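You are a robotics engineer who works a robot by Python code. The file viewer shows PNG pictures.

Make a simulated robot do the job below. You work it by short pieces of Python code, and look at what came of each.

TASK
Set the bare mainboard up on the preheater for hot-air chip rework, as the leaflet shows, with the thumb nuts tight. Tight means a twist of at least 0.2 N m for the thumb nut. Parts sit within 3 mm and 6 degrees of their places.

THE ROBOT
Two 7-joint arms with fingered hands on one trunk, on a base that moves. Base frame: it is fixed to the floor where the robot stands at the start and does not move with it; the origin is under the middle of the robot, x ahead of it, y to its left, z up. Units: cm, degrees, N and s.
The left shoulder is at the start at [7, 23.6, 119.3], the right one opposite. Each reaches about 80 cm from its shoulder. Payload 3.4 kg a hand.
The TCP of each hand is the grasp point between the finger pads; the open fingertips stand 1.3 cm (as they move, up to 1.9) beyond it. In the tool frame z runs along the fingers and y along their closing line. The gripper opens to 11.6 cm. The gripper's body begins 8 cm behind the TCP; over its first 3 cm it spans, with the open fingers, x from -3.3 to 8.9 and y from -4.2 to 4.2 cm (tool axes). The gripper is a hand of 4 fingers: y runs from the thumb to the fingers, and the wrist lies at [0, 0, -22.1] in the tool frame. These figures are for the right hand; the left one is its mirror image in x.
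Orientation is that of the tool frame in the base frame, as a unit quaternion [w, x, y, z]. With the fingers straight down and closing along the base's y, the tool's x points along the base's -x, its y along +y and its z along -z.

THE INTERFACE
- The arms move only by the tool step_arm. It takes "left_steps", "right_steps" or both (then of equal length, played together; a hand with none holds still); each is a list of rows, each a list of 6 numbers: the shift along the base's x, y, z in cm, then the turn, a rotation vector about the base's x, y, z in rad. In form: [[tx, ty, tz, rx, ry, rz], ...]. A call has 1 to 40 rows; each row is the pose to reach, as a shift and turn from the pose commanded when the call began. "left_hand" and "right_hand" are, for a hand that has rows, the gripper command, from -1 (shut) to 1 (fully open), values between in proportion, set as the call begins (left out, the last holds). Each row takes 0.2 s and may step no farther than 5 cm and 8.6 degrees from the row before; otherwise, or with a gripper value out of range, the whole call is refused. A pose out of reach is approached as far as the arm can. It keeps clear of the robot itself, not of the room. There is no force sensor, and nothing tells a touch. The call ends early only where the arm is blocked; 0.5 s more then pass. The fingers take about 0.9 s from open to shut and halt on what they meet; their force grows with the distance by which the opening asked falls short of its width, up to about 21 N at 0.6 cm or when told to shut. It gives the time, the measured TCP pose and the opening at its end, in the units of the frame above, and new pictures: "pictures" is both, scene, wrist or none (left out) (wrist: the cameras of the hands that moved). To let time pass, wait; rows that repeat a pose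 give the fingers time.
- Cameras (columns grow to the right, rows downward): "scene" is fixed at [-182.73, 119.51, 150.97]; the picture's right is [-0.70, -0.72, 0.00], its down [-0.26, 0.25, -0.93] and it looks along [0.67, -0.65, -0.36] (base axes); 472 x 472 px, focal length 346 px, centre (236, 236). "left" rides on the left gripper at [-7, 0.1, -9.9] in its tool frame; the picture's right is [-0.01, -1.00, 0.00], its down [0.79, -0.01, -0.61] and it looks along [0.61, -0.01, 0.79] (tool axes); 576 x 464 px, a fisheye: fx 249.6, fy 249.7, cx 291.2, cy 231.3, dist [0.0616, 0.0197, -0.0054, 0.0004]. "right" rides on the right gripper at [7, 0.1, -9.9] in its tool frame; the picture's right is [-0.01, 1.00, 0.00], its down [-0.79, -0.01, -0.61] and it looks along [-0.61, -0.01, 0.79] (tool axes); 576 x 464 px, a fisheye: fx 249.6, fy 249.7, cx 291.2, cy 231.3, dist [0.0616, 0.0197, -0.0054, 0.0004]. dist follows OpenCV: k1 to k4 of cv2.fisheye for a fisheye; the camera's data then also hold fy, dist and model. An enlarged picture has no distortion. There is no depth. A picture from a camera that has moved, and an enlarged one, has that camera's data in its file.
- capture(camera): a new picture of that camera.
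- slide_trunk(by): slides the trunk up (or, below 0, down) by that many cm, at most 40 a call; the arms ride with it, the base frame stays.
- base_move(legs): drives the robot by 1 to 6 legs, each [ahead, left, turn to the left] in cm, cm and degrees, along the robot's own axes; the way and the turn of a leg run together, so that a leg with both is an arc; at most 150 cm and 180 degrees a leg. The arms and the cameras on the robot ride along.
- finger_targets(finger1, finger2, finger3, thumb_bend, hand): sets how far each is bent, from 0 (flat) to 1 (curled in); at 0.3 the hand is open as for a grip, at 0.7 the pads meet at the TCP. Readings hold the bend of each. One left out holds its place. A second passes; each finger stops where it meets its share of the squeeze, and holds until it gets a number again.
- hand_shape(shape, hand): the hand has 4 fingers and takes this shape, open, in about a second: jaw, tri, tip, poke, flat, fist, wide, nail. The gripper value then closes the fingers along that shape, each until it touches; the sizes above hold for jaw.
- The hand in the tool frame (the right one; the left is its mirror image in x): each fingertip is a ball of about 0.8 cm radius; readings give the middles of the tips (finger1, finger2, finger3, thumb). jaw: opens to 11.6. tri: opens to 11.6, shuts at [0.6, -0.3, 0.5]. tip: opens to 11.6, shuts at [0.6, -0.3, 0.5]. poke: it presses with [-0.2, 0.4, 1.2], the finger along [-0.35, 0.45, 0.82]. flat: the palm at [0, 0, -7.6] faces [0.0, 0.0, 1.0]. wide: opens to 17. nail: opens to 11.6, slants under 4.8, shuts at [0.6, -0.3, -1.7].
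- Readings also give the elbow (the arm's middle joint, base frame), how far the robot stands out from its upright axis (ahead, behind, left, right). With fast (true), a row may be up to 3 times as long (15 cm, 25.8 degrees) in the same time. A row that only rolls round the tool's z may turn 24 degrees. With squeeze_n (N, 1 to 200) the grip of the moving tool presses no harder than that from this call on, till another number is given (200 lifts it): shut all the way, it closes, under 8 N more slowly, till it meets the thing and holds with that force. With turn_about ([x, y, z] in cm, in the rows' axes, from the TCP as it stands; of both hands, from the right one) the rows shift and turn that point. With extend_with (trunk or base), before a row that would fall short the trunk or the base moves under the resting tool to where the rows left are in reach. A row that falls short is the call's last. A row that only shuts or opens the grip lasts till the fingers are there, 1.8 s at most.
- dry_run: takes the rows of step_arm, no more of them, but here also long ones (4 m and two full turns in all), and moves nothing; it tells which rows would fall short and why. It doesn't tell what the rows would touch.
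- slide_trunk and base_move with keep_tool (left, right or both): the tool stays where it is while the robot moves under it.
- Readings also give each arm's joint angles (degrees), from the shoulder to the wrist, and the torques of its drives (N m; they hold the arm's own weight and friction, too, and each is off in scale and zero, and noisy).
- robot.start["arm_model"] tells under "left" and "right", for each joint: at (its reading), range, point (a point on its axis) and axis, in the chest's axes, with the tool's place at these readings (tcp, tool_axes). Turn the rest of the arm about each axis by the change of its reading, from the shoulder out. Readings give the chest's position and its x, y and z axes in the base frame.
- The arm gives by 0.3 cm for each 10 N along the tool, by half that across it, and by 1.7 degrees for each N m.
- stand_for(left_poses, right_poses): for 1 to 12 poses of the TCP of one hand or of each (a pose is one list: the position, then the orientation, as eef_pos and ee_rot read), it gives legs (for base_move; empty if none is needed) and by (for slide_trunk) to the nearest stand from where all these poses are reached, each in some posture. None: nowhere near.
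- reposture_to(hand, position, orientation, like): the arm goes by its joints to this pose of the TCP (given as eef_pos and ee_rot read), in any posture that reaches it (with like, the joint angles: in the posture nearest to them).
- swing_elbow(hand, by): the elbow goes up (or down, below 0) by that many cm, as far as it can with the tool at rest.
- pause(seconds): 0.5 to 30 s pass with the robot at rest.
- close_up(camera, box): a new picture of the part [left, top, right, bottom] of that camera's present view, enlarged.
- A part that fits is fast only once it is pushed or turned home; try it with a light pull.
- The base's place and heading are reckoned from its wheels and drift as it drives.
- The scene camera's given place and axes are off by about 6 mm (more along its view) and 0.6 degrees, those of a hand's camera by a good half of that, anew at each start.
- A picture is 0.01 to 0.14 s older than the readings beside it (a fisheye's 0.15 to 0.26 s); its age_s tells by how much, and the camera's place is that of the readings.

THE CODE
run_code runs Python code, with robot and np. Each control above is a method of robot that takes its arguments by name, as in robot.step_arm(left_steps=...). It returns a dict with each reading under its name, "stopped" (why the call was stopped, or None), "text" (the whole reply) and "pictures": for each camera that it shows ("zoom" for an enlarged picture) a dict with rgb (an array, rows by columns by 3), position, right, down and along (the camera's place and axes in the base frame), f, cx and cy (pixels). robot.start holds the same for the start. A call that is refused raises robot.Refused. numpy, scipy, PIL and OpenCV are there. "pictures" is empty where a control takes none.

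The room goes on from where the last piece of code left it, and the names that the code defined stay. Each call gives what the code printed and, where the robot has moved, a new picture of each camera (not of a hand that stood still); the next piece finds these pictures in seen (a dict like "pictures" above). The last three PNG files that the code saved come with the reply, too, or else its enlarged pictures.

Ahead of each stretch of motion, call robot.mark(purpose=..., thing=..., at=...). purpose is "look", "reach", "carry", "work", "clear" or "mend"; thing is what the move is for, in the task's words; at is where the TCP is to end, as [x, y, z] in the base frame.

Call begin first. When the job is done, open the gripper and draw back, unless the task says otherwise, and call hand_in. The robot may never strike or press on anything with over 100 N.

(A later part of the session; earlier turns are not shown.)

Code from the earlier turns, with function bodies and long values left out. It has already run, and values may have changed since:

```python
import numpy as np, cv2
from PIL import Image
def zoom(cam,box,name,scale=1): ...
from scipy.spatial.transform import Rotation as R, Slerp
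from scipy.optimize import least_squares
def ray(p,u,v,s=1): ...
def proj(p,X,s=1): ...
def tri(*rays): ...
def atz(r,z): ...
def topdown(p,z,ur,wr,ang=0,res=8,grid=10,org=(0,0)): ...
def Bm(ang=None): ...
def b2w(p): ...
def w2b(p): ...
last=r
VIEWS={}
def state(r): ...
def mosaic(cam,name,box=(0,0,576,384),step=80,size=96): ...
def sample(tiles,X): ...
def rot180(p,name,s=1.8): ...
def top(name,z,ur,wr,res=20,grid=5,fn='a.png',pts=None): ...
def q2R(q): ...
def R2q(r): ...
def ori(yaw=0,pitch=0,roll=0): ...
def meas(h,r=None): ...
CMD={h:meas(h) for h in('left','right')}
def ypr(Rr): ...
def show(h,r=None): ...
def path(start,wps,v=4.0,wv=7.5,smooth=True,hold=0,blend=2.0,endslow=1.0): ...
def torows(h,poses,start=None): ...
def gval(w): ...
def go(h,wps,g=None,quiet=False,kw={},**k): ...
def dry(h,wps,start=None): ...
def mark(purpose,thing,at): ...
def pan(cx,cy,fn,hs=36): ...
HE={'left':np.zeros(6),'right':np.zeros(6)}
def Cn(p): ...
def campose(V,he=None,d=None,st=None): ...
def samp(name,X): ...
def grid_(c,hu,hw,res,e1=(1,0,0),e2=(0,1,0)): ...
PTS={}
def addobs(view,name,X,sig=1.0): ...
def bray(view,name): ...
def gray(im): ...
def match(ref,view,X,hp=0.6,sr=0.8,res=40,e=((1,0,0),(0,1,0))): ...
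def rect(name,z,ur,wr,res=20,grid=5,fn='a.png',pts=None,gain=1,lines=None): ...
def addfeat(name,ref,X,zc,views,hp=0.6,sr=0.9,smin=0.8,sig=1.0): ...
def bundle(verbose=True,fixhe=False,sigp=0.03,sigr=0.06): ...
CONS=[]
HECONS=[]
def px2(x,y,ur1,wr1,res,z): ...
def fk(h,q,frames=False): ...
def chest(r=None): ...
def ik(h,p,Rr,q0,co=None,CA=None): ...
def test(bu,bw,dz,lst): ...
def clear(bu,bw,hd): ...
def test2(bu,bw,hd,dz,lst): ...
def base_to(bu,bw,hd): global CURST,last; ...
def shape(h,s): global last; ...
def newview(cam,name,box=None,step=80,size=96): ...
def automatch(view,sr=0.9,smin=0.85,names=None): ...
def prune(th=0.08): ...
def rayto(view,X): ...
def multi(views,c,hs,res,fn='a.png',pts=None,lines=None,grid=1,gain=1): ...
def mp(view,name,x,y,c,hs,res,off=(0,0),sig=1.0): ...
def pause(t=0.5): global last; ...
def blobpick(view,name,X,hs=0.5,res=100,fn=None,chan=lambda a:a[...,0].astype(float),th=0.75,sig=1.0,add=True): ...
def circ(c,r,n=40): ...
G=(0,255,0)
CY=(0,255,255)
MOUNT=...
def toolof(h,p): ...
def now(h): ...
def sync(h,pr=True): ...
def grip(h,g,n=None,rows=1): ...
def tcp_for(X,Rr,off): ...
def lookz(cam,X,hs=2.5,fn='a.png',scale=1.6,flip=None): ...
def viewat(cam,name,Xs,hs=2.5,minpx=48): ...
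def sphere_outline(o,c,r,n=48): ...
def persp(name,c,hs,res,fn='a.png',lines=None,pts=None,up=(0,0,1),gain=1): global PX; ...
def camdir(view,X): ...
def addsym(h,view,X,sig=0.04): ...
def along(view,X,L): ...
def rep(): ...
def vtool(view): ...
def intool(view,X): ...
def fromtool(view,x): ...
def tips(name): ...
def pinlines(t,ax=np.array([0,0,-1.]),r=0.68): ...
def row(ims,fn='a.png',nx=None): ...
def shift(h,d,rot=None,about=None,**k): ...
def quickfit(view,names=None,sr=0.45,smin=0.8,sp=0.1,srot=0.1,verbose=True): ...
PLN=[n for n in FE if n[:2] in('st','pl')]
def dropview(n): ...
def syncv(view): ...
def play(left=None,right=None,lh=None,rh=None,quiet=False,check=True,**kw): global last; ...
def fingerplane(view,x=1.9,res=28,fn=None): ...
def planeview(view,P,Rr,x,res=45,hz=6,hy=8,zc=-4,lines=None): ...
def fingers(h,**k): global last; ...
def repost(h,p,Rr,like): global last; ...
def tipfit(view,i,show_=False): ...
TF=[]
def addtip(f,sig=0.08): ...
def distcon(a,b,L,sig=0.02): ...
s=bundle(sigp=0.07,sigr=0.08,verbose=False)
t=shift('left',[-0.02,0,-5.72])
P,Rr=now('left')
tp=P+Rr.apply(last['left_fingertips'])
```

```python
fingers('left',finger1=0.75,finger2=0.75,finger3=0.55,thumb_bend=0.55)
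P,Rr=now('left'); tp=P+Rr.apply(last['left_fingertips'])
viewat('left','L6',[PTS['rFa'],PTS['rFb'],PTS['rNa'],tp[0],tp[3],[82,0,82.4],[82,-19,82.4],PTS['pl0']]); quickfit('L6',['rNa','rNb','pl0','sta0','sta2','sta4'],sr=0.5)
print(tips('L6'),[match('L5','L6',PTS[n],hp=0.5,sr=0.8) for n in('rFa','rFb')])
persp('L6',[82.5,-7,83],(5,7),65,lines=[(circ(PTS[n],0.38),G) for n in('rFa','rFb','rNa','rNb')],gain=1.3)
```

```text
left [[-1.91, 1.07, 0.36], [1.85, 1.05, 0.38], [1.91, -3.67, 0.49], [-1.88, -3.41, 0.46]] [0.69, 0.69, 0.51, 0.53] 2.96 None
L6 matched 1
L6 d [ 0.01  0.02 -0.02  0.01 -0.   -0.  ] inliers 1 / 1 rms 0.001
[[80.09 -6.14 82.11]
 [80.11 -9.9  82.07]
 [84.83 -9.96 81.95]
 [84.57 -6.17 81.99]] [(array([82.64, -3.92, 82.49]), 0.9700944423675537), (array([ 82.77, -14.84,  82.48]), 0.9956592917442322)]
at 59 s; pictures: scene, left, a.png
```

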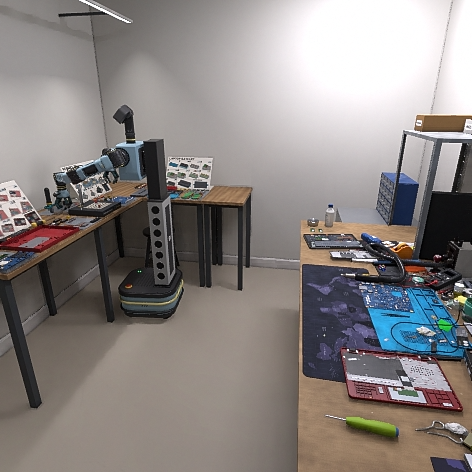

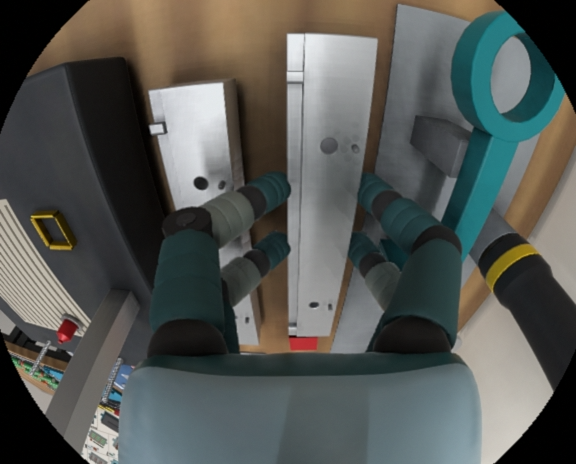

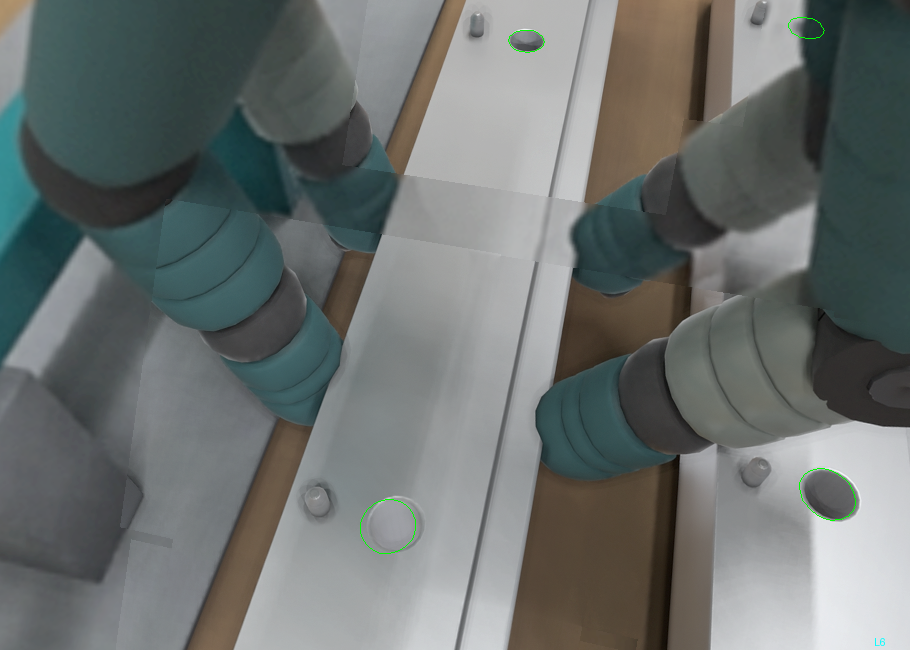

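```python
def seg(a,b,step=0.25,trim=0.08):
    a,b=np.array(a,float),np.array(b,float); L=np.linalg.norm(b-a); t=(b-a)/L; n=max(int((L-2*trim)/step)+1,2)
    return [(a+t*s,t) for s in np.linspace(trim,L-trim,n)]
def arc(c,r,a0=0,a1=360,n=16):
    return [(np.array(c,float)+r*np.array([np.cos(a),np.sin(a),0]),np.array([-np.sin(a),np.cos(a),0])) for a in np.radians(np.linspace(a0,a1,n,endpoint=(a1-a0)%360!=0))]
def poly(P,step=0.25,closed=True):
    out=[]
    for i in range(len(P)-(0 if closed else 1)): out+=seg(P[i],P[(i+1)%len(P)],step)
    return out
def edgeobs(view,model,T,sr,minc=5,notteal=True):
    Rr,t=T; X=Rr.apply(np.array([m[0] for m in model]))+t; Tn=Rr.apply(np.array([m[1] for m in model]))
    o,C=campose(VIEWS[view]); D=X-o; L=np.linalg.norm(D,axis=1); D=D/L[:,None]; N=np.cross(Tn,D); nn=np.linalg.norm(N,axis=1); N=N/nn[:,None]
    st=0.006; ss=np.arange(-sr-0.03,sr+0.03+1e-9,st); a=0
    for k in(-0.03,0,0.03): a=a+samp3(view,X[:,None]+ss[None,:,None]*N[:,None]+k*Tn[:,None]).astype(np.float32)/3
    b=cv2.GaussianBlur(a,(0,1),sigmaX=2.0); g=np.linalg.norm(b[:,4:]-b[:,:-4],axis=2); s2=ss[2:-2]
    k=(g*np.exp(-0.5*(s2/sr)**2)*(np.abs(s2)<=sr)).argmax(1); k=np.clip(k,1,len(s2)-2); i=np.arange(len(X))
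    den=g[i,k-1]-2*g[i,k]+g[i,k+1]; off=s2[k]+st*np.clip(0.5*(g[i,k-1]-g[i,k+1])/np.where(np.abs(den)>1e-6,den,-1),-1,1)
    ok=(g[i,k]>minc)&(nn>0.25)&(a.sum(2).min(1)>0)
    if notteal: ok&=((b[...,1]+b[...,2]-2*b[...,0])/(b.sum(-1)+30)).max(1)<0.17
    Y=X+off[:,None]*N; Dn=Y-o; Nn=np.cross(Tn,Dn); Nn/=np.linalg.norm(Nn,axis=1)[:,None]
    return ok,o,Nn,Y
def samp3(name,X):
    V=VIEWS[name]; o,C=campose(V); Xc=(X-o)@C; out=np.zeros(X.shape,np.float32); best=np.zeros(len(X))
    for p in V['tiles']+[V['full']]:
        q=dict(p,position=np.zeros(3),right=np.array([1.,0,0]),down=np.array([0,1.,0]),along=np.array([0,0,1.]))
        uv=proj(q,Xc).astype(np.float32); h,w=p['rgb'].shape[:2]; fe=p.get('model')=='fisheye'
        m=(np.minimum(np.minimum(uv[...,0],w-uv[...,0]),np.minimum(uv[...,1],h-uv[...,1])).min(1)>3)&((Xc[...,2]>0).all(1)|fe)
        sc=m*(1 if fe else p['f']/max(np.cos(np.arctan(np.hypot(288-p['cx'],288-p['cy'])/p['f'])),0.2)**1.5); u=sc>best
        if u.any(): out[u]=cv2.remap(p['rgb'].astype(np.float32),uv[u][...,0]-0.5,uv[u][...,1]-0.5,cv2.INTER_CUBIC).clip(1,255); best[u]=sc[u]
    return out
def edgefit(views,model,T,sig=(0.3,0.3,0.3,3,3,3),srs=(0.25,0.12,0.06),verbose=True,**kw):
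    """T=(Rotation,t): object to bench. sig: prior along the bench axes, cm and degrees"""
    if isinstance(views,str): views=[views]
    R0,t0=T; x=np.zeros(6); P=np.array([m[0] for m in model]); K=np.r_[1,1,1,[np.pi/180]*3]; sig=np.array(sig,float)
    mk=lambda x:(R.from_rotvec(x[3:]*np.pi/180)*R0,t0+x[:3])
    for sr in srs:
        ob=[edgeobs(v,model,mk(x),sr,**kw) for v in views]
        def f(x,raw=False):
            Rr,t=mk(x); X=Rr.apply(P)+t; e=np.concatenate([((X-o)*N).sum(1)[ok] for ok,o,N,Y in ob])
            if raw: return e
            c=max(sr/5,0.012); return np.r_[np.sign(e)*np.sqrt(np.log1p((e/c)**2))*c/0.03,x/sig]
        s=least_squares(f,x); x=s.x
    e=f(x,True); inl=np.abs(e)<0.035
    if verbose: print('edgefit dx',x,'+-',np.sqrt(np.diag(np.linalg.inv(s.jac.T@s.jac))),f'inl {inl.sum()}/{len(e)}/{len(P)*len(views)} rms {np.sqrt(np.mean(e[inl]**2)):.3f}')
    return mk(x)
def mlines(model,T,col=G,l=0.05):
    return [(T[0].apply(np.array([p-t*l,p+t*l]))+T[1],col) for p,t in model]
def Tin(view,T):
    P,Rr=vtool(view); return Rr.inv()*T[0],Rr.inv().apply(T[1]-P)
def Tout(view,Tt):
    P,Rr=vtool(view) if isinstance(view,str) else view; return Rr*Tt[0],P+Rr.apply(Tt[1])
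def eul(Rr): return Rr.as_euler('ZYX',degrees=True)
# rail frame: x toward the locating pins, y along the rail, origin between the holes on top
RAIL=seg([1.58,-10,0],[1.58,10,0],0.4)+seg([-1.8,-7.8,-0.17],[-1.8,7.8,-0.17],0.4)+seg([-1.15,10,0],[1.58,10,0],0.2)+seg([-1.15,-10,0],[1.58,-10,0],0.2)+arc([0,5.5,0],0.38,n=20)+arc([0,-5.5,0],0.38,n=20)
TF0=(R.from_euler('z',0.1,degrees=True),(PTS['rFa']+PTS['rFb'])/2)
edgefit(['L4','L5'],RAIL,TF0); T6=edgefit('L6',RAIL,TF0); print(T6[1],eul(T6[0]))
syncv('L5')
mark('carry','far rail',[58.4,0.3,86.9])
r=go('left',[shift('left',[-0.3,0,4])],v=1.5); pause()
Tt=Tin('L6',T6); Tp=Tout(now('left'),Tt); RV=[[0,5.5,0],[0,-5.5,0],[0,9,0],[0,-9,0],[0,1.5,0],[0,-2,0]]
viewat('left','L7',list(Tp[0].apply(RV)+Tp[1])+[PTS['rNa']]); quickfit('L7',['rNa','rNb','pl0','sta0','sta2','sta4'],sr=0.5)
T7=edgefit('L7',RAIL,Tout('L7',Tt),srs=(0.4,0.2,0.1,0.06)); print(T7[1],eul(T7[0]),last['left_fingertips'])
persp('L7',T7[1]+[0,3,0],(7,4),65,lines=mlines(RAIL,T7),gain=1.1)
```

```text
edgefit dx [-0.02 -0.07 -0.03  0.13 -1.61  0.04] +- [0.   0.01 0.01 0.09 0.85 0.03] inl 293/306/310 rms 0.012
edgefit dx [-0.03 -0.13 -0.07  0.11 -0.19  0.54] +- [0.01 0.01 0.02 0.1  0.68 0.05] inl 134/139/155 rms 0.009
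[82.7  -9.49 82.42] [ 0.64 -0.19  0.11]
sync left [81.15 -8.   82.52] [90.09  0.22  0.29] d [0.14 0.01 0.06] [ 0.22  0.29 -0.01]
t=60.2 left: p=[81.   -7.93 86.45] ypr=[90.19  0.51  0.26] dcmd=[ 0.15  0.07 -0.07] drot=[ 0.29 -0.03  0.09] w=2.96 q=[70.6, 13.6, -79.0, 63.2, -109.9, 87.3, 42.3] tq=[16.31, 0.15, 5.82, 1.96, -0.01, 0.05, -0.12] stop=None
L7 matched 5
L7 d [-0.04 -0.05  0.12 -0.01  0.09  0.06] inliers 5 / 5 rms 0.012
edgefit dx [-0.07  0.   -0.08  0.48 -0.12  0.75] +- [0.01 0.01 0.02 0.11 0.65 0.04] inl 126/139/155 rms 0.010
[82.36 -9.38 86.44] [ 1.52 -0.51  0.4 ] [[-1.89, 1.13, 0.55], [1.85, 1.05, 0.38], [1.93, -3.53, 0.49], [-1.97, -3.44, 0.57]]
at 61 s; pictures: scene, left, a.png
```

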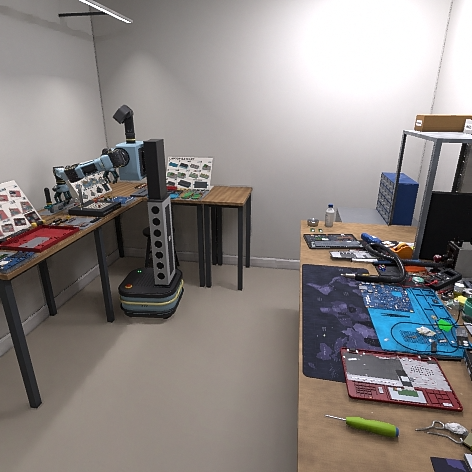

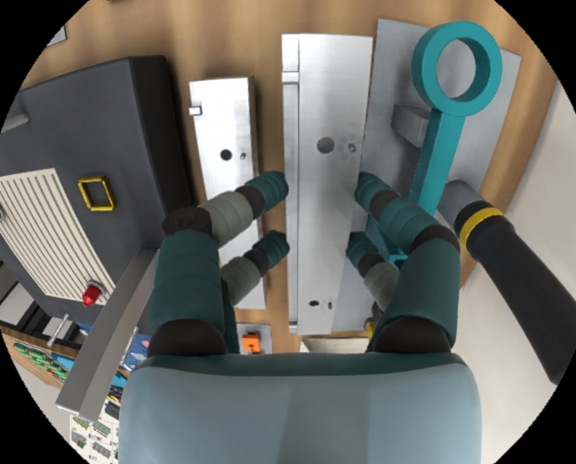

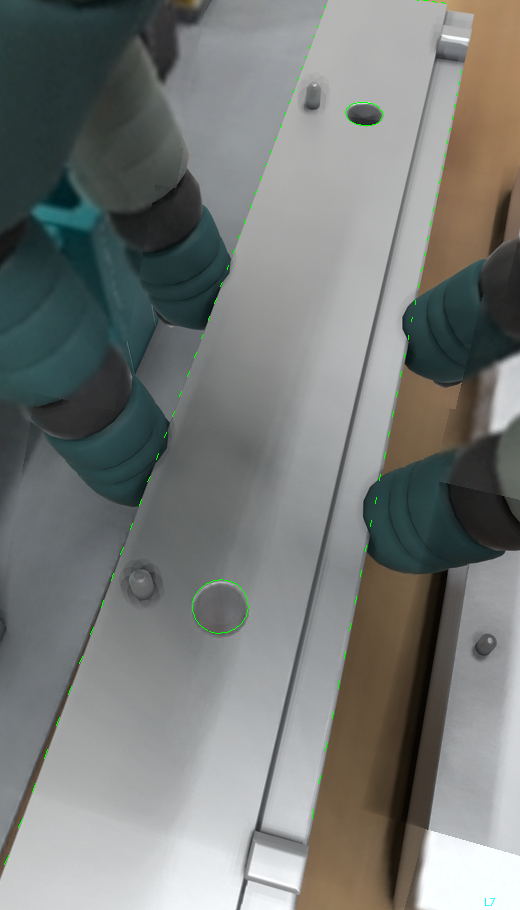

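```python
OBST=dict(post=([69.9,-13.4,84],[71.7,-11.6,96.1]),pre=([48.3,-25.3,80],[72.9,0.7,84.5]),table=([45,-120,70],[103,60,80.05]),wall=([102,-120,80],[110,60,200]),
 sFL=([63.6,-1.56,84],[64.2,-0.96,89.1]),sNL=([52.6,-1.6,84],[53.2,-1.0,89.1]),sFR=([63.66,-23.92,84],[64.26,-23.32,89.1]),sNR=([52.67,-23.95,84],[53.27,-23.35,89.1]),
 pin1=([61.4,-18,84],[63.5,-15.9,86.7]),pin2=([53.4,-9,84],[55.5,-6.9,86.7]),gun=([92.5,-11,80],[97,-6.5,96.5]),tealS=([87.05,-13.4,80],[89.65,-10.8,85.8]),tealB=([87.6,-10.8,84.5],[88.9,-2,85.8]),tealR=([86.1,-2.3,84.3],[90.4,2.1,85.8]),
 nozzle=([89.5,-19.5,80],[94,-15,86.5]),sleeve=([90,-24.5,80],[93,-21.5,84.2]),probe=([87,-29.5,80],[93,-26,85]),cap=([80.8,-23.5,80],[83.6,-20.6,81.8]),railN=([75.05,-21.2,80],[78.4,-1.2,82.5]))
LEAF=[(82.3,-76,-31),(80,10,60)]
def handpts(h,ty=(2.8,2.8,-2.8,-2.8)):
    s=1 if h=='right' else -1; S=[]
    for x,y in zip((1.9,-1.9,-1.9,1.9),ty):
        sg=1 if len(S)<28 else -1; a=y*sg; pip=np.array([np.interp(a,[0,0.8,1.25,2.8,4.6,5.5,6.6,9.3],[4.0,4.3,4.45,4.9,5.4,5.55,5.6,6.3]),np.interp(a,[0.8,2.8,6.6,9.3],[-3.4,-3.85,-4.25,-5])]); tip=np.array([a,0.5 if a<7 else np.interp(a,[7,9.3],[0.5,-1.4])]); b=np.array([2.85,-7.9])
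        for t in np.linspace(0,1,9): p=tip+(pip-tip)*t; S.append([s*x,sg*p[0],p[1],0.8+0.12*t])
        for t in np.linspace(0.1,1,5): p=pip+(b-pip)*t; S.append([s*x,sg*p[0],p[1],1.05])
    for x in(-2.3,0,2.3):
        for y in(-3.2,-1.1,1.1,3.2):
            for z in(-8.6,-10.5,-12.3): S.append([s*x,y,z,1.0])
    for x in(5,7.7):
        for y in(-1,1):
            for z in(-9.2,-12): S.append([s*x,y,z,1.2])
    S+=[[0,0,-14,4],[0,0,-17,4],[0,0,-22.1,6.5]]
    return np.array(S)
def boxpts(lo,hi,st=0.7):
    g=np.meshgrid(*[np.linspace(a,b,max(int((b-a)/st)+2,2)) for a,b in zip(lo,hi)]); P=np.stack([k.ravel() for k in g],1); return np.c_[P,np.zeros(len(P))]
def heldpts(S,Tt): return np.c_[Tt[0].apply(S[:,:3])+Tt[1],S[:,3]]
def clearance(poses,S,skip=(),lim=2.0,label=''):
    out={}
    for k,(P,Rr) in enumerate(poses):
        X=Rr.apply(S[:,:3])+P
        for n,(lo,hi) in OBST.items():
            if n in skip: continue
            q=np.maximum(np.array(lo)-X,X-np.array(hi)); d=(np.linalg.norm(np.maximum(q,0),axis=1)+np.minimum(q.max(1),0)-S[:,3]).min()
            if d<out.get(n,(lim,))[0]: out[n]=(round(float(d),2),k)
        for j,(u0,w0,w1) in enumerate(LEAF):
            dn=-(X[:,0]-u0)*0.83+(X[:,2]-80)*0.56; dw=np.maximum(np.maximum(w0-X[:,1],X[:,1]-w1),0); d=(np.hypot(np.maximum(dn,0),dw)-S[:,3]).min()
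            if d<out.get(f'leaf{j}',(lim,))[0]: out[f'leaf{j}']=(round(float(d),2),k)
    print(label,'clearances (cm,row):',out); return out
def dense(start,ps,k=3):
    out=[];a=start
    for b in ps:
        dr=(b[1]*a[1].inv()).as_rotvec()
        for t in np.arange(1,k+1)/k: out.append((a[0]+(b[0]-a[0])*t,R.from_rotvec(dr*t)*a[1]))
        a=b
    return out
def tool_for(T,Tt):
    Rr=T[0]*Tt[0].inv(); return (T[1]-Rr.apply(Tt[1]),Rr)
def Rz(a): return R.from_euler('z',a,degrees=True)
Tt=Tin('L7',T7); syncv('L7'); Tt=(Tt[0],Tt[1]); print(Tt[1])
RAILS=boxpts([-1.8,-10,-2.4],[1.6,10,0.5])
mid=(PTS['sFL']+PTS['sNL'])/2; yawL=90.16
TL=lambda z:(Rz(yawL),np.r_[mid[:2],z])
wp=[tool_for((Rz(3),np.array([81.5,-8.5,91])),Tt),tool_for((Rz(40),np.array([77,-2,93.5])),Tt),tool_for((Rz(80),np.array([67,0,93.8])),Tt),tool_for(TL(93.6),Tt),tool_for(TL(92.0),Tt)]
ps=path(CMD['left'],wp,v=4,wv=7.5,blend=3); D=dense(CMD['left'],ps)
clearance(D,handpts('left',(1.1,1.1,-3.5,-3.5)),label='hand'); clearance(D,heldpts(RAILS,Tt),label='rail'); print(len(ps),robot.dry_run(left_steps=torows('left',ps))['text'])
```

```text
sync left [80.89 -7.95 86.55] [90.11  0.05  0.01] d [0.04 0.05 0.03] [-0.17 -0.28  0.02]
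[ 1.43 -1.47  0.11]
hand clearances (cm,row): {}
rail clearances (cm,row): {'sFL': (0.5, 47), 'sNL': (0.5, 47)}
16 every row is in reach
left fingertips at the last pose, as now bent (base frame): [[47.0, 28.7, 91.5], [50.1, 31.0, 91.6], [47.6, 34.7, 91.5], [44.5, 32.5, 91.4]]
at 61 s; pictures: scene
```

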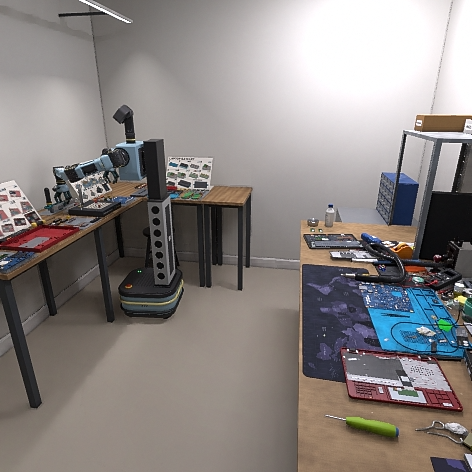

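```python
r=play(left=ps); pause()
def railview(name,ref):
    Tp=Tout(now('left'),Tt)
    viewat('left',name,list(Tp[0].apply(RV)+Tp[1])+ref)
railview('L8',[PTS[n] for n in('sta12','sta6','sta0','stb12','stb6','stb0','sNR')]); quickfit('L8',PLN,sr=0.48)
T8=edgefit('L8',RAIL,Tout('L8',Tt),srs=(0.3,0.15,0.06)); print(T8[1],eul(T8[0]),last['left_fingertips'],mid)
persp('L8',T8[1]+[-3,-2,-1],(7,7),65,lines=mlines(RAIL,T8),pts=[PTS['sNL'],PTS['sFL']],gain=1.1)
persp('L8',PTS['sNL'],1,200,fn='b.png',lines=mlines(RAIL,T8)+[(circ(PTS['sNL'],0.2),CY)],gain=1.5)
```

```text
t=64.9 left: p=[56.81 -2.73 91.99] ypr=[178.68   0.02   0.47] dcmd=[-0.11 -0.01 -0.13] drot=[ 0.05  0.39 -0.07] w=2.96 q=[55.1, 52.2, -68.3, 136.5, -109.3, 99.4, 161.1] tq=[8.58, 2.46, 4.81, 1.97, -0.15, 0.03, -0.08] stop=None
L8 matched 12
L8 d [ 0.02  0.01  0.04 -0.01 -0.02 -0.08] inliers 11 / 12 rms 0.008
edgefit dx [-0.03  0.02 -0.05 -0.33  0.24  0.83] +- [0.01 0.01 0.02 0.64 0.12 0.05] inl 135/140/155 rms 0.014
[58.41 -1.41 91.84] [90.83  0.42  0.52] [[-1.89, 1.13, 0.55], [1.85, 1.05, 0.38], [1.88, -3.65, 0.47], [-1.86, -3.34, 0.63]] [58.4  -1.28 89.07]
at 65 s; pictures: scene, left, a.png, b.png
```

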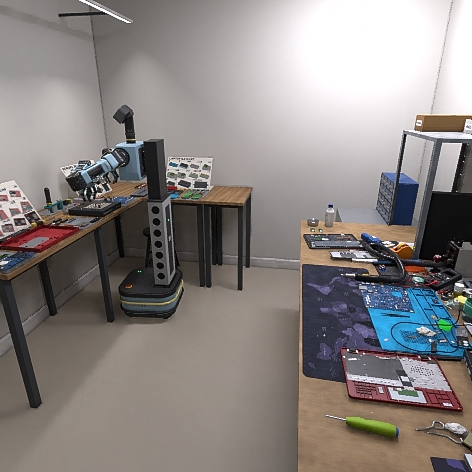

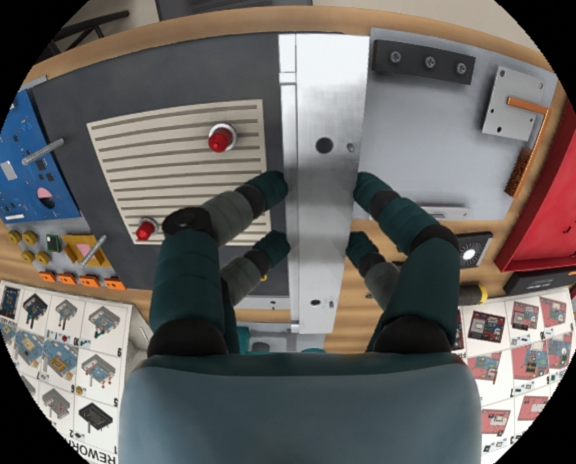

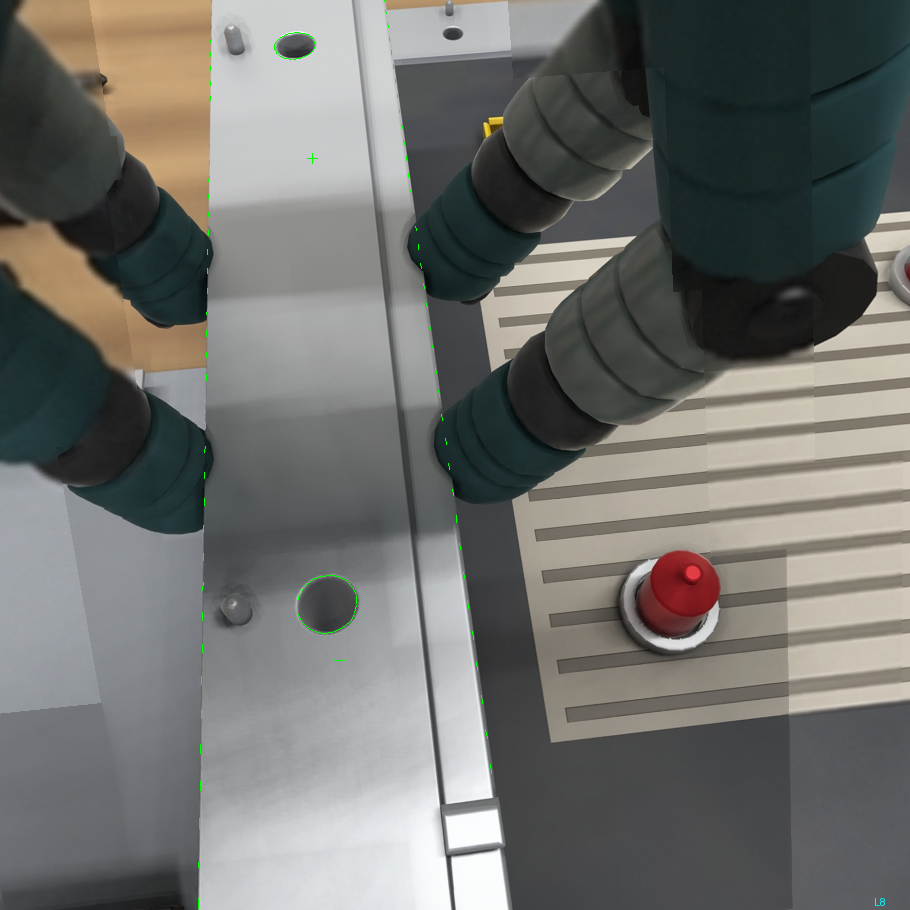

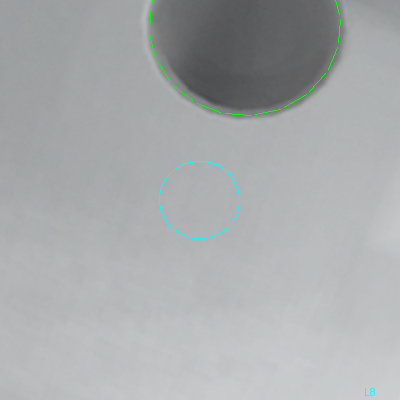

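```python
def corr(h,Tnow,Tgoal):
    """commanded pose that takes the held thing from Tnow to Tgoal"""
    P,Rr=CMD[h]; Q=Tgoal[0]*Tnow[0].inv(); return (Tgoal[1]+Q.apply(P-Tnow[1]),Q*Rr)
Tt=Tin('L8',T8); syncv('L8')
g=corr('left',T8,TL(91.55)); r=play(left=[g,g]); pause()
railview('t',[PTS[n] for n in('sta12','sta6','stb12','stb6')]); quickfit('t',PLN,sr=0.48)
T9=edgefit('t',RAIL,Tout('t',Tt),srs=(0.2,0.1,0.06)); print(T9[1],eul(T9[0])); Tt=Tin('t',T9); dropview('t')
Image.fromarray(VIEWS['t']['full']['rgb']).resize((144,116)).save('a.png')
```

```text
sync left [56.98 -2.86 92.01] [178.58  -0.09   0.6 ] d [ 0.05 -0.15 -0.11] [-0.09  0.28 -0.17]
t=66.0 left: p=[56.87 -2.66 91.71] ypr=[178.32  -0.76  -0.13] dcmd=[-0.07  0.05  0.01] drot=[ 0.29 -0.18  0.4 ] w=2.96 q=[55.0, 52.0, -69.0, 136.8, -110.7, 99.5, 161.0] tq=[8.26, 3.24, 4.76, 2.45, -0.14, 0.03, -0.12] stop=None
t matched 12
t d [ 0.08 -0.03  0.06 -0.01 -0.02  0.05] inliers 11 / 12 rms 0.006
edgefit dx [ 0.    0.   -0.02 -0.02 -0.1  -0.03] +- [0.01 0.01 0.02 0.64 0.11 0.05] inl 137/140/155 rms 0.013
[58.43 -1.34 91.6 ] [90.28 -0.14 -0.37]
at 67 s; pictures: scene, a.png
```

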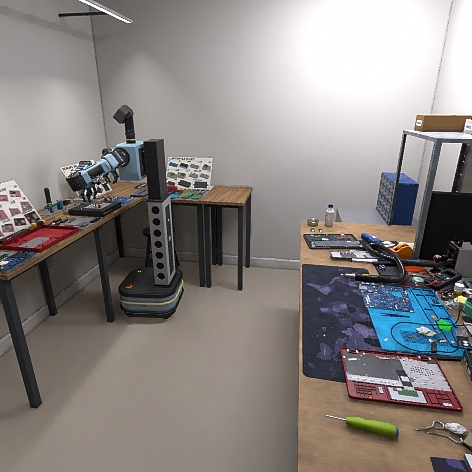

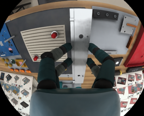

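```python
def railcheck(ref=('sta12','sta6','stb12','stb6'),srs=(0.4,0.2,0.1,0.06)):
    railview('t',[PTS[n] for n in ref]); quickfit('t',PLN,sr=0.48)
    T=edgefit('t',RAIL,Tout('t',Tt),srs=srs); print('rail',T[1],eul(T[0])); dropview('t')
    Image.fromarray(VIEWS['t']['full']['rgb']).resize((144,116)).save('a.png'); return T
r=go('left',[shift('left',[-0.02,0.05,-1.3])],v=0.5); pause()
T9=railcheck()
```

```text
t=67.8 left: p=[56.9  -2.59 90.47] ypr=[178.21  -0.76  -0.13] dcmd=[-0.02  0.07  0.07] drot=[ 0.29 -0.18  0.29] w=2.96 q=[53.5, 52.5, -70.3, 136.2, -113.1, 97.9, 160.1] tq=[8.22, 3.27, 4.78, 2.34, -0.17, -0.01, -0.11] stop=None
t matched 12
t d [-0.    0.06  0.1   0.03  0.01 -0.04] inliers 10 / 12 rms 0.006
edgefit dx [ 0.   -0.    0.01 -0.07  0.17  0.04] +- [0.01 0.01 0.02 0.62 0.12 0.05] inl 138/140/155 rms 0.014
rail [58.43 -1.2  90.26] [90.32 -0.03 -0.16]
at 68 s; pictures: scene, left, a.png
```

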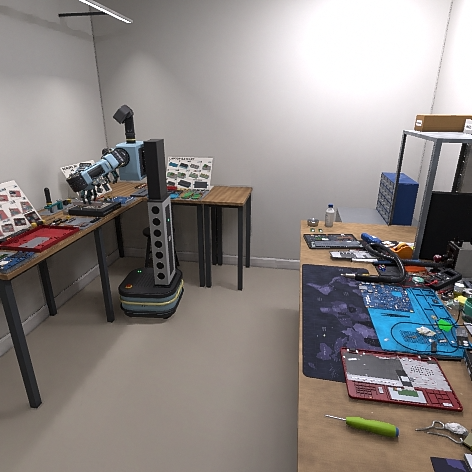

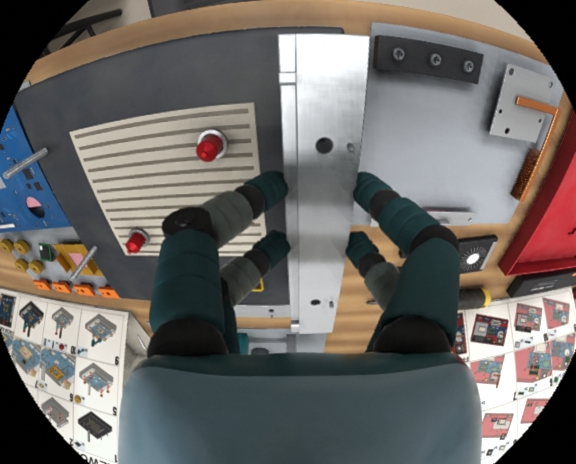

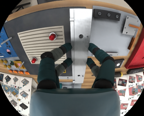

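```python
r=go('left',[shift('left',[-0.02,-0.06,-3.38])],v=1.0,endslow=1.5); pause()
T9=railcheck()
persp('t',T9[1]+[-3,-2,0],(7,7),55,lines=mlines(RAIL,T9),pts=[PTS['sNL'],PTS['sFL']],gain=1.1)
```

```text
t=69.9 left: p=[56.78 -2.62 87.07] ypr=[178.21  -0.76  -0.13] dcmd=[-0.12  0.11  0.05] drot=[ 0.29 -0.18  0.29] w=2.96 q=[50.1, 52.3, -73.6, 133.7, -119.0, 94.1, 158.8] tq=[7.92, 2.49, 4.5, 2.5, -0.2, -0.05, -0.09] stop=None
t matched 10
t d [ 0.01 -0.07  0.14 -0.05 -0.06 -0.07] inliers 9 / 10 rms 0.010
edgefit dx [ 0.   -0.01  0.04  0.05  0.46  0.1 ] +- [0.01 0.01 0.02 0.63 0.1  0.05] inl 126/138/155 rms 0.008
rail [58.39 -1.29 86.94] [90.38 -0.19  0.17]
at 70 s; pictures: scene, left, a.png
```

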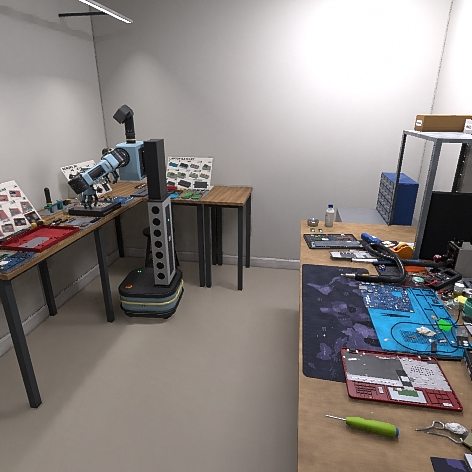

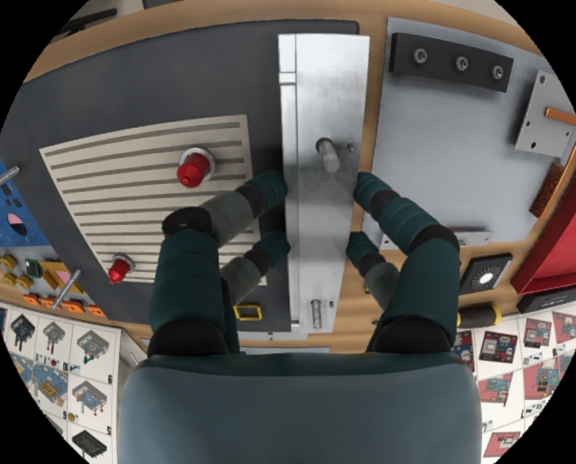

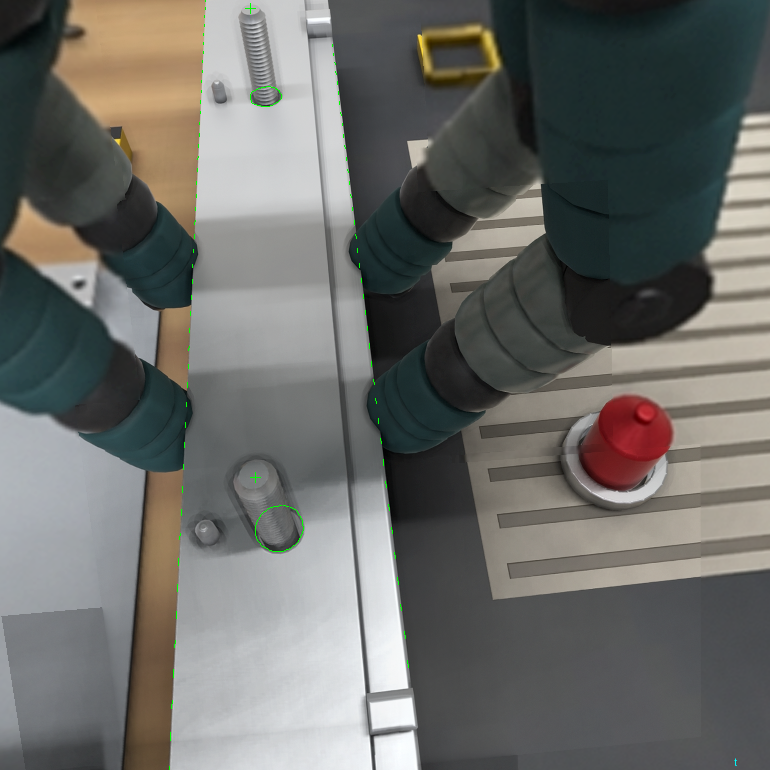

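```python
syncv('t'); p0,R0=CMD['left']
mark('clear','left rail',p0+[0,0,5])
fingers('left',finger1=0.645,finger2=0.645,finger3=0.47,thumb_bend=0.47)
OBST['railL']=([48.4,-3.1,84],[68.4,0.35,87.4])
ps1=path(CMD['left'],[(p0+[0,0,4.5],R0)],v=2.5,smooth=False)
hovL=np.array([79.85,-11.22,86.6]); OL=ori(90.25)
ps=path(ps1[-1],[([66,0,94],ori(150)),([77,-2,94],ori(105)),(hovL+[0.3,1,5],OL),(hovL,OL)],v=4,blend=3)
clearance(dense(ps1[-1],ps),handpts('left',(5.8,5.8,-5.8,-5.8)))
clearance([(hovL-[0,0,k],OL) for k in np.linspace(0,4.6,10)],handpts('left',(5.8,5.8,-5.8,-5.8)))
play(left=ps1,quiet=True)
mark('reach','second rail',hovL-[0,0,4.6])
r=play(left=ps,lh=gval(10.0)); pause()
P,Rr=now('left'); tp=P+Rr.apply(last['left_fingertips'])
viewat('left','L9',[PTS['rNa'],PTS['rNb'],tp[0],tp[3],tp[1],tp[2],PTS['pl0'],PTS['sta6'],PTS['mat3'],[76.7,-1.5,82.4],[73,-8,84]]); quickfit('L9',['rNa','rNb','mat3']+PLN,sr=0.45)
print(tips('L9'),[(lambda f:f and (f['off'],round(f['rms'],3)))(tipfit('L9',i)) for i in range(4)])
TN=edgefit('L9',RAIL,(Rz(0.26),(PTS['rNa']+PTS['rNb'])/2),sig=(0.3,0.3,0.02,0.1,0.1,1)); print(TN[1],eul(TN[0]))
rect('L9',84.45,(68,90),(-20,2),40,grid=1)
```

```text
sync left [56.93 -2.72 87.05] [178.07  -0.78  -0.01] d [0.03 0.   0.03] [ 0.17 -0.2   0.15]
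left [[-1.94, 1.71, 0.5], [1.89, 1.72, 0.49], [1.87, -4.21, 0.51], [-1.83, -4.22, 0.5]] [0.64, 0.64, 0.47, 0.47] 4.35 None
 clearances (cm,row): {'post': (1.42, 39), 'tealS': (0.62, 47), 'tealB': (1.18, 47), 'pre': (1.17, 47)}
 clearances (cm,row): {'post': (1.56, 4), 'pre': (0.34, 3), 'tealS': (0.59, 1), 'tealB': (1.16, 3), 'railN': (0.12, 9), 'table': (0.65, 9)}
t=77.2 left: p=[ 79.83 -11.05  86.4 ] ypr=[90.34  0.2   0.1 ] dcmd=[-0.02  0.17 -0.2 ] drot=[0.2  0.11 0.09] w=10.07 q=[69.6, 10.8, -78.5, 64.7, -111.4, 88.0, 46.4] tq=[14.12, 0.85, 4.83, 2.05, -0.04, 0.07, -0.11] stop=None
L9 matched 7
L9 d [-0.19 -0.1   0.12 -0.06  0.05 -0.05] inliers 7 / 7 rms 0.006
[[ 73.94  -9.15  85.98]
 [ 73.96 -12.95  85.95]
 [ 85.52 -12.84  86.11]
 [ 85.53  -9.15  85.95]] [(array([ 0.06, -0.14,  0.04]), np.float64(0.015)), (array([ 0.02, -0.1 ,  0.04]), np.float64(0.018)), (array([-0.09, -0.13,  0.01]), np.float64(0.009)), (array([ 0.14,  0.05, -0.04]), np.float64(0.147))]
edgefit dx [-0.03 -0.03 -0.02  0.05 -0.    0.04] +- [0.   0.01 0.01 0.08 0.1  0.04] inl 135/155/155 rms 0.009
[ 76.8  -11.24  82.46] [ 0.3  -0.    0.05]
at 78 s; pictures: scene, left, a.png
```

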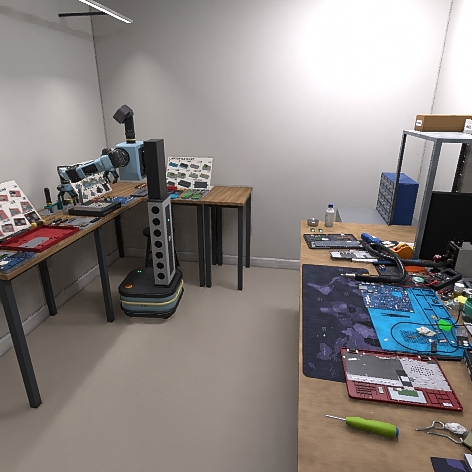

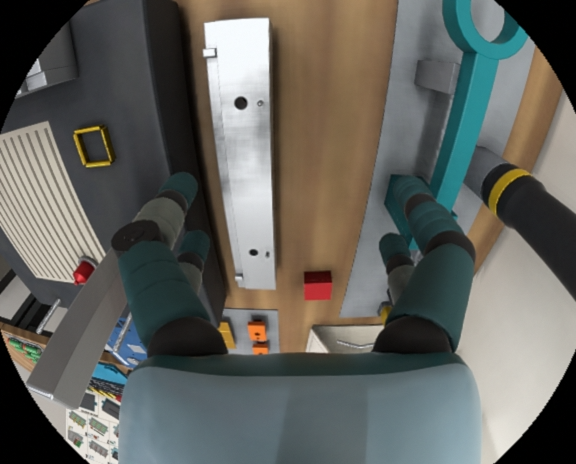

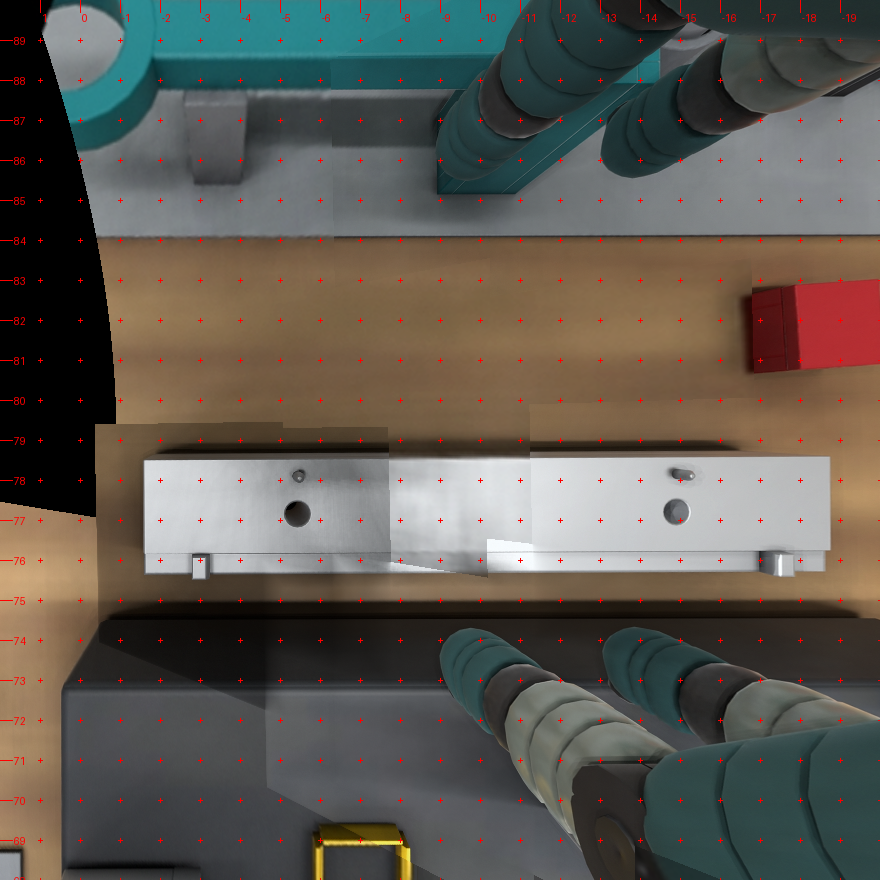

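```python
syncv('L9'); p0=CMD['left'][0]
r=go('left',[([p0[0]-0.03,-11.15,82.05],OL)],v=1.5,endslow=2); pause()
viewat('left','t',[PTS['rNa'],PTS['rNb'],PTS['pl0'],PTS['sta6'],PTS['mat3'],[74,-9,82]]); quickfit('t',['rNa','rNb','mat3']+PLN,sr=0.45); print(tips('t'),vtool('t')[0]); dropview('t')
persp('t',[75,-9,82.5],(4,5),70,gain=1.5)
```

```text
sync left [ 79.75 -11.03  86.47] [90.34  0.02  0.01] d [-0.1   0.19 -0.13] [0.02 0.01 0.09]
t=79.2 left: p=[ 79.82 -11.3   82.12] ypr=[90.34  0.15  0.21] dcmd=[ 0.1  -0.15  0.07] drot=[0.15 0.21 0.09] w=10.07 q=[66.3, 8.6, -80.6, 59.4, -113.2, 82.9, 44.5] tq=[13.36, 0.4, 4.1, 2.13, -0.12, -0.03, -0.06] stop=None
t matched 4
t d [-0.14 -0.07  0.02 -0.01 -0.04  0.08] inliers 4 / 4 rms 0.016
[[ 73.9   -9.33  81.6 ]
 [ 73.93 -13.13  81.56]
 [ 85.49 -13.    81.72]
 [ 85.49  -9.31  81.57]] [ 79.71 -11.2   82.08]
at 80 s; pictures: scene, left, a.png
```

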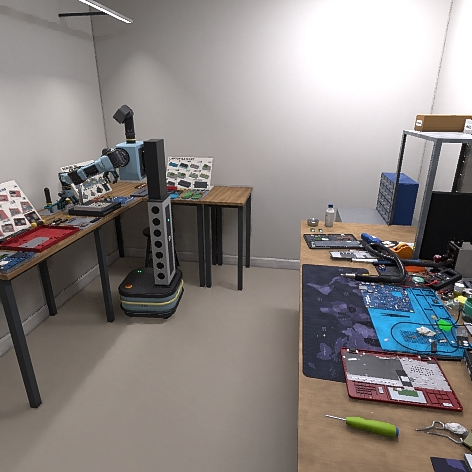

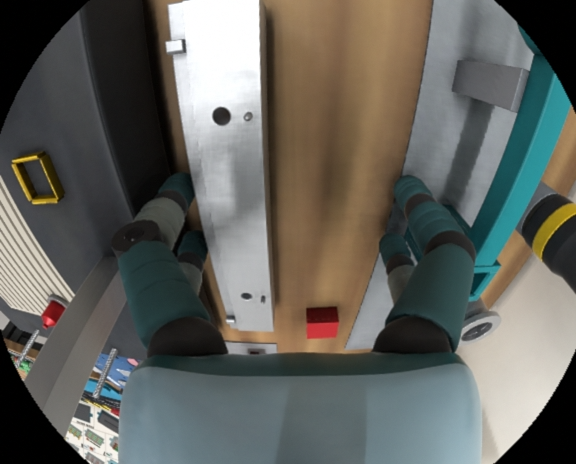

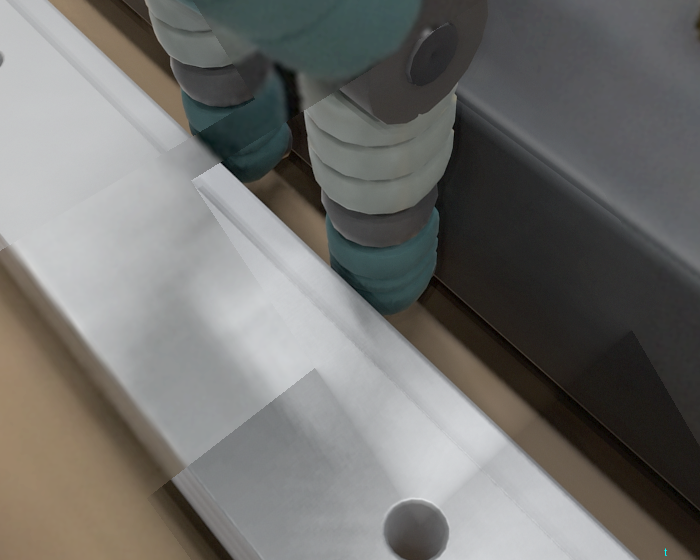

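```python
grip('left',-1,200)
P,Rr=now('left'); ty=np.array(last['left_fingertips'])[:,1]; yc=ty.mean()
Tp=(Rz(0.3),np.array([79.71-yc+0.1,-11.24,82.46]))
viewat('left','L10',list(Tp[0].apply(RV)+Tp[1])+[PTS['pl0'],PTS['sta6'],PTS['mat3']]); quickfit('L10',['mat3']+PLN,sr=0.45)
T10=edgefit('L10',RAIL,Tp,srs=(0.4,0.2,0.1,0.06)); print(T10[1],eul(T10[0]))
persp('L10',T10[1]+[0,2,0],(7,5),60,lines=mlines(RAIL,T10),gain=1.1)
```

```text
grip 2.27 [[-1.87, 4.6, 0.58], [1.89, 4.63, 0.63], [1.93, 0.3, 0.1], [-1.92, 0.33, 0.1]] [0.43, 0.44, 0.75, 0.71] None
L10 matched 2
L10 d [ 0.01 -0.03  0.03 -0.01  0.01  0.01] inliers 2 / 2 rms 0.010
edgefit dx [ 0.24  0.01  0.02 -0.09 -0.77  1.13] +- [0.   0.01 0.01 0.13 0.44 0.04] inl 135/139/155 rms 0.011
[ 77.59 -11.23  82.48] [ 1.43 -0.77 -0.1 ]
at 85 s; pictures: scene, left, a.png
```

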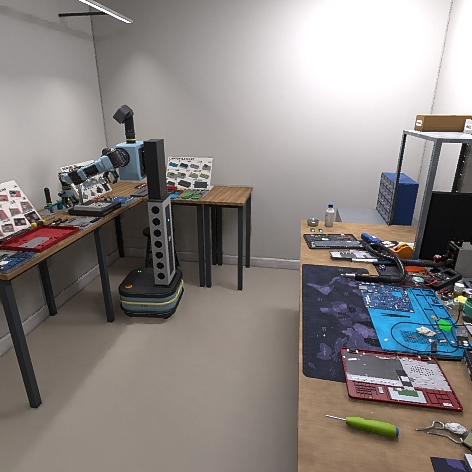

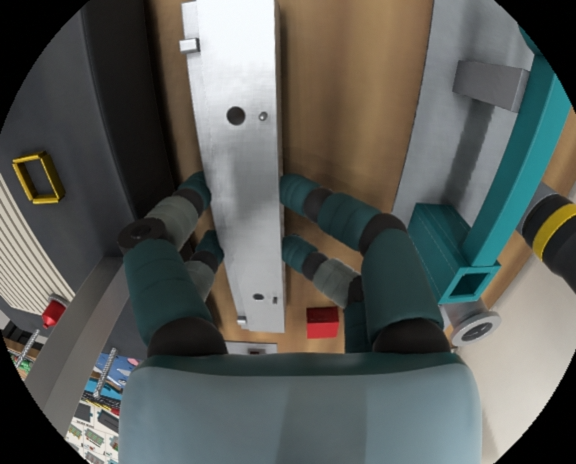

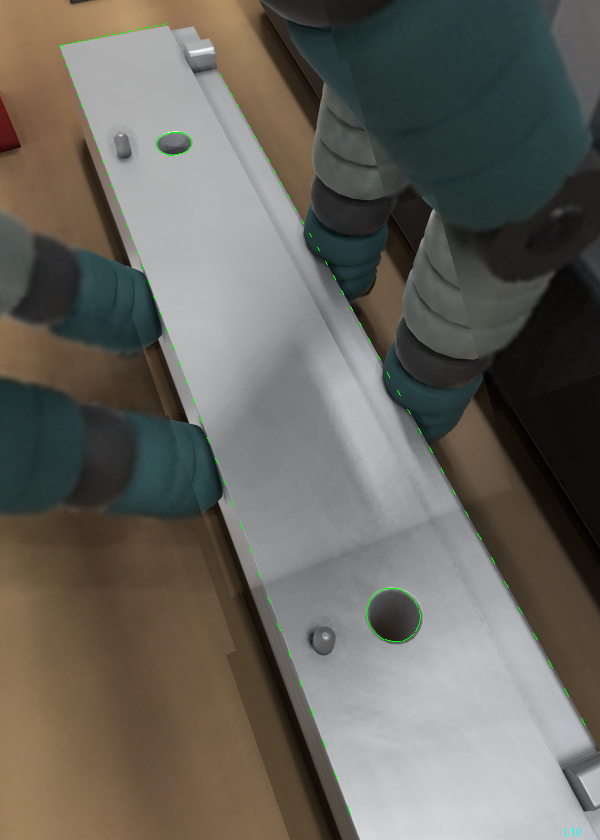

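```python
Tt=Tin('L10',T10); syncv('L10')
mark('carry','second rail',[58.4,-25.8,86.5])
r=go('left',[shift('left',[0.6,0,4.5])],v=1.5); pause()
T9=railcheck(ref=('pl0','sta6','mat3','pl1')); print(last['left_fingertips'])
persp('t',T9[1]+[0,2,0],(7,5),50,lines=mlines(RAIL,T9),gain=1.1)
Tt=Tin('t',T9); syncv('t'); print(Tt[1])
OBST.pop('railN'); midR=(PTS['sFR']+PTS['sNR'])/2; yawR=-90+0.16
TR=lambda z:(Rz(yawR),np.r_[midR[:2],z])
wp=[tool_for((Rz(-3),np.array([78.5,-13,91])),Tt),tool_for((Rz(-35),np.array([76,-21,93.5])),Tt),tool_for((Rz(-78),np.array([67,-24.5,93.8])),Tt),tool_for(TR(93.6),Tt),tool_for(TR(92.0),Tt)]
ps=path(CMD['left'],wp,v=4,wv=7.5,blend=3); D=dense(CMD['left'],ps)
clearance(D,handpts('left',(4.6,4.6,0.3,0.3)),label='hand'); clearance(D,heldpts(RAILS,Tt),label='rail'); print(len(ps),robot.dry_run(left_steps=torows('left',ps))['text'])
```

```text
sync left [ 79.82 -11.16  82.1 ] [90.41  0.15  0.2 ] d [ 0.1  -0.01  0.05] [0.14 0.2  0.16]
t=86.2 left: p=[ 80.17 -11.28  86.69] ypr=[90.44  0.21 -0.15] dcmd=[-0.25 -0.11  0.09] drot=[ 0.06 -0.35  0.04] w=2.19 q=[70.2, 9.9, -78.7, 63.2, -111.1, 87.8, 46.1] tq=[16.05, 0.22, 5.57, 2.29, 0.04, 0.18, -0.08] stop=None
t matched 7
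t d [-0.09 -0.04  0.07  0.03  0.    0.04] inliers 6 / 7 rms 0.006
edgefit dx [ 0.03  0.01 -0.05 -0.44 -0.37 -0.22] +- [0.   0.01 0.01 0.12 0.51 0.04] inl 134/139/155 rms 0.013
rail [ 78.   -11.39  87.02] [ 1.22 -1.39 -0.61]
[[-1.87, 4.6, 0.58], [1.89, 4.63, 0.63], [1.93, 0.3, 0.1], [-1.85, 0.17, 0.17]]
sync left [ 80.21 -11.33  86.7 ] [90.41  0.09 -0.07] d [-0.22 -0.17  0.1 ] [-0.06 -0.27  0.  ]
[ 0.05  2.21 -0.32]
hand clearances (cm,row): {}
rail clearances (cm,row): {'sFR': (0.5, 47), 'sNR': (0.5, 47)}
16 every row is in reach
left fingertips at the last pose, as now bent (base frame): [[61.6, 17.8, 91.1], [58.5, 15.7, 91.1], [61.0, 12.0, 91.5], [64.1, 14.2, 91.4]]
at 87 s; pictures: scene, left, a.png
```

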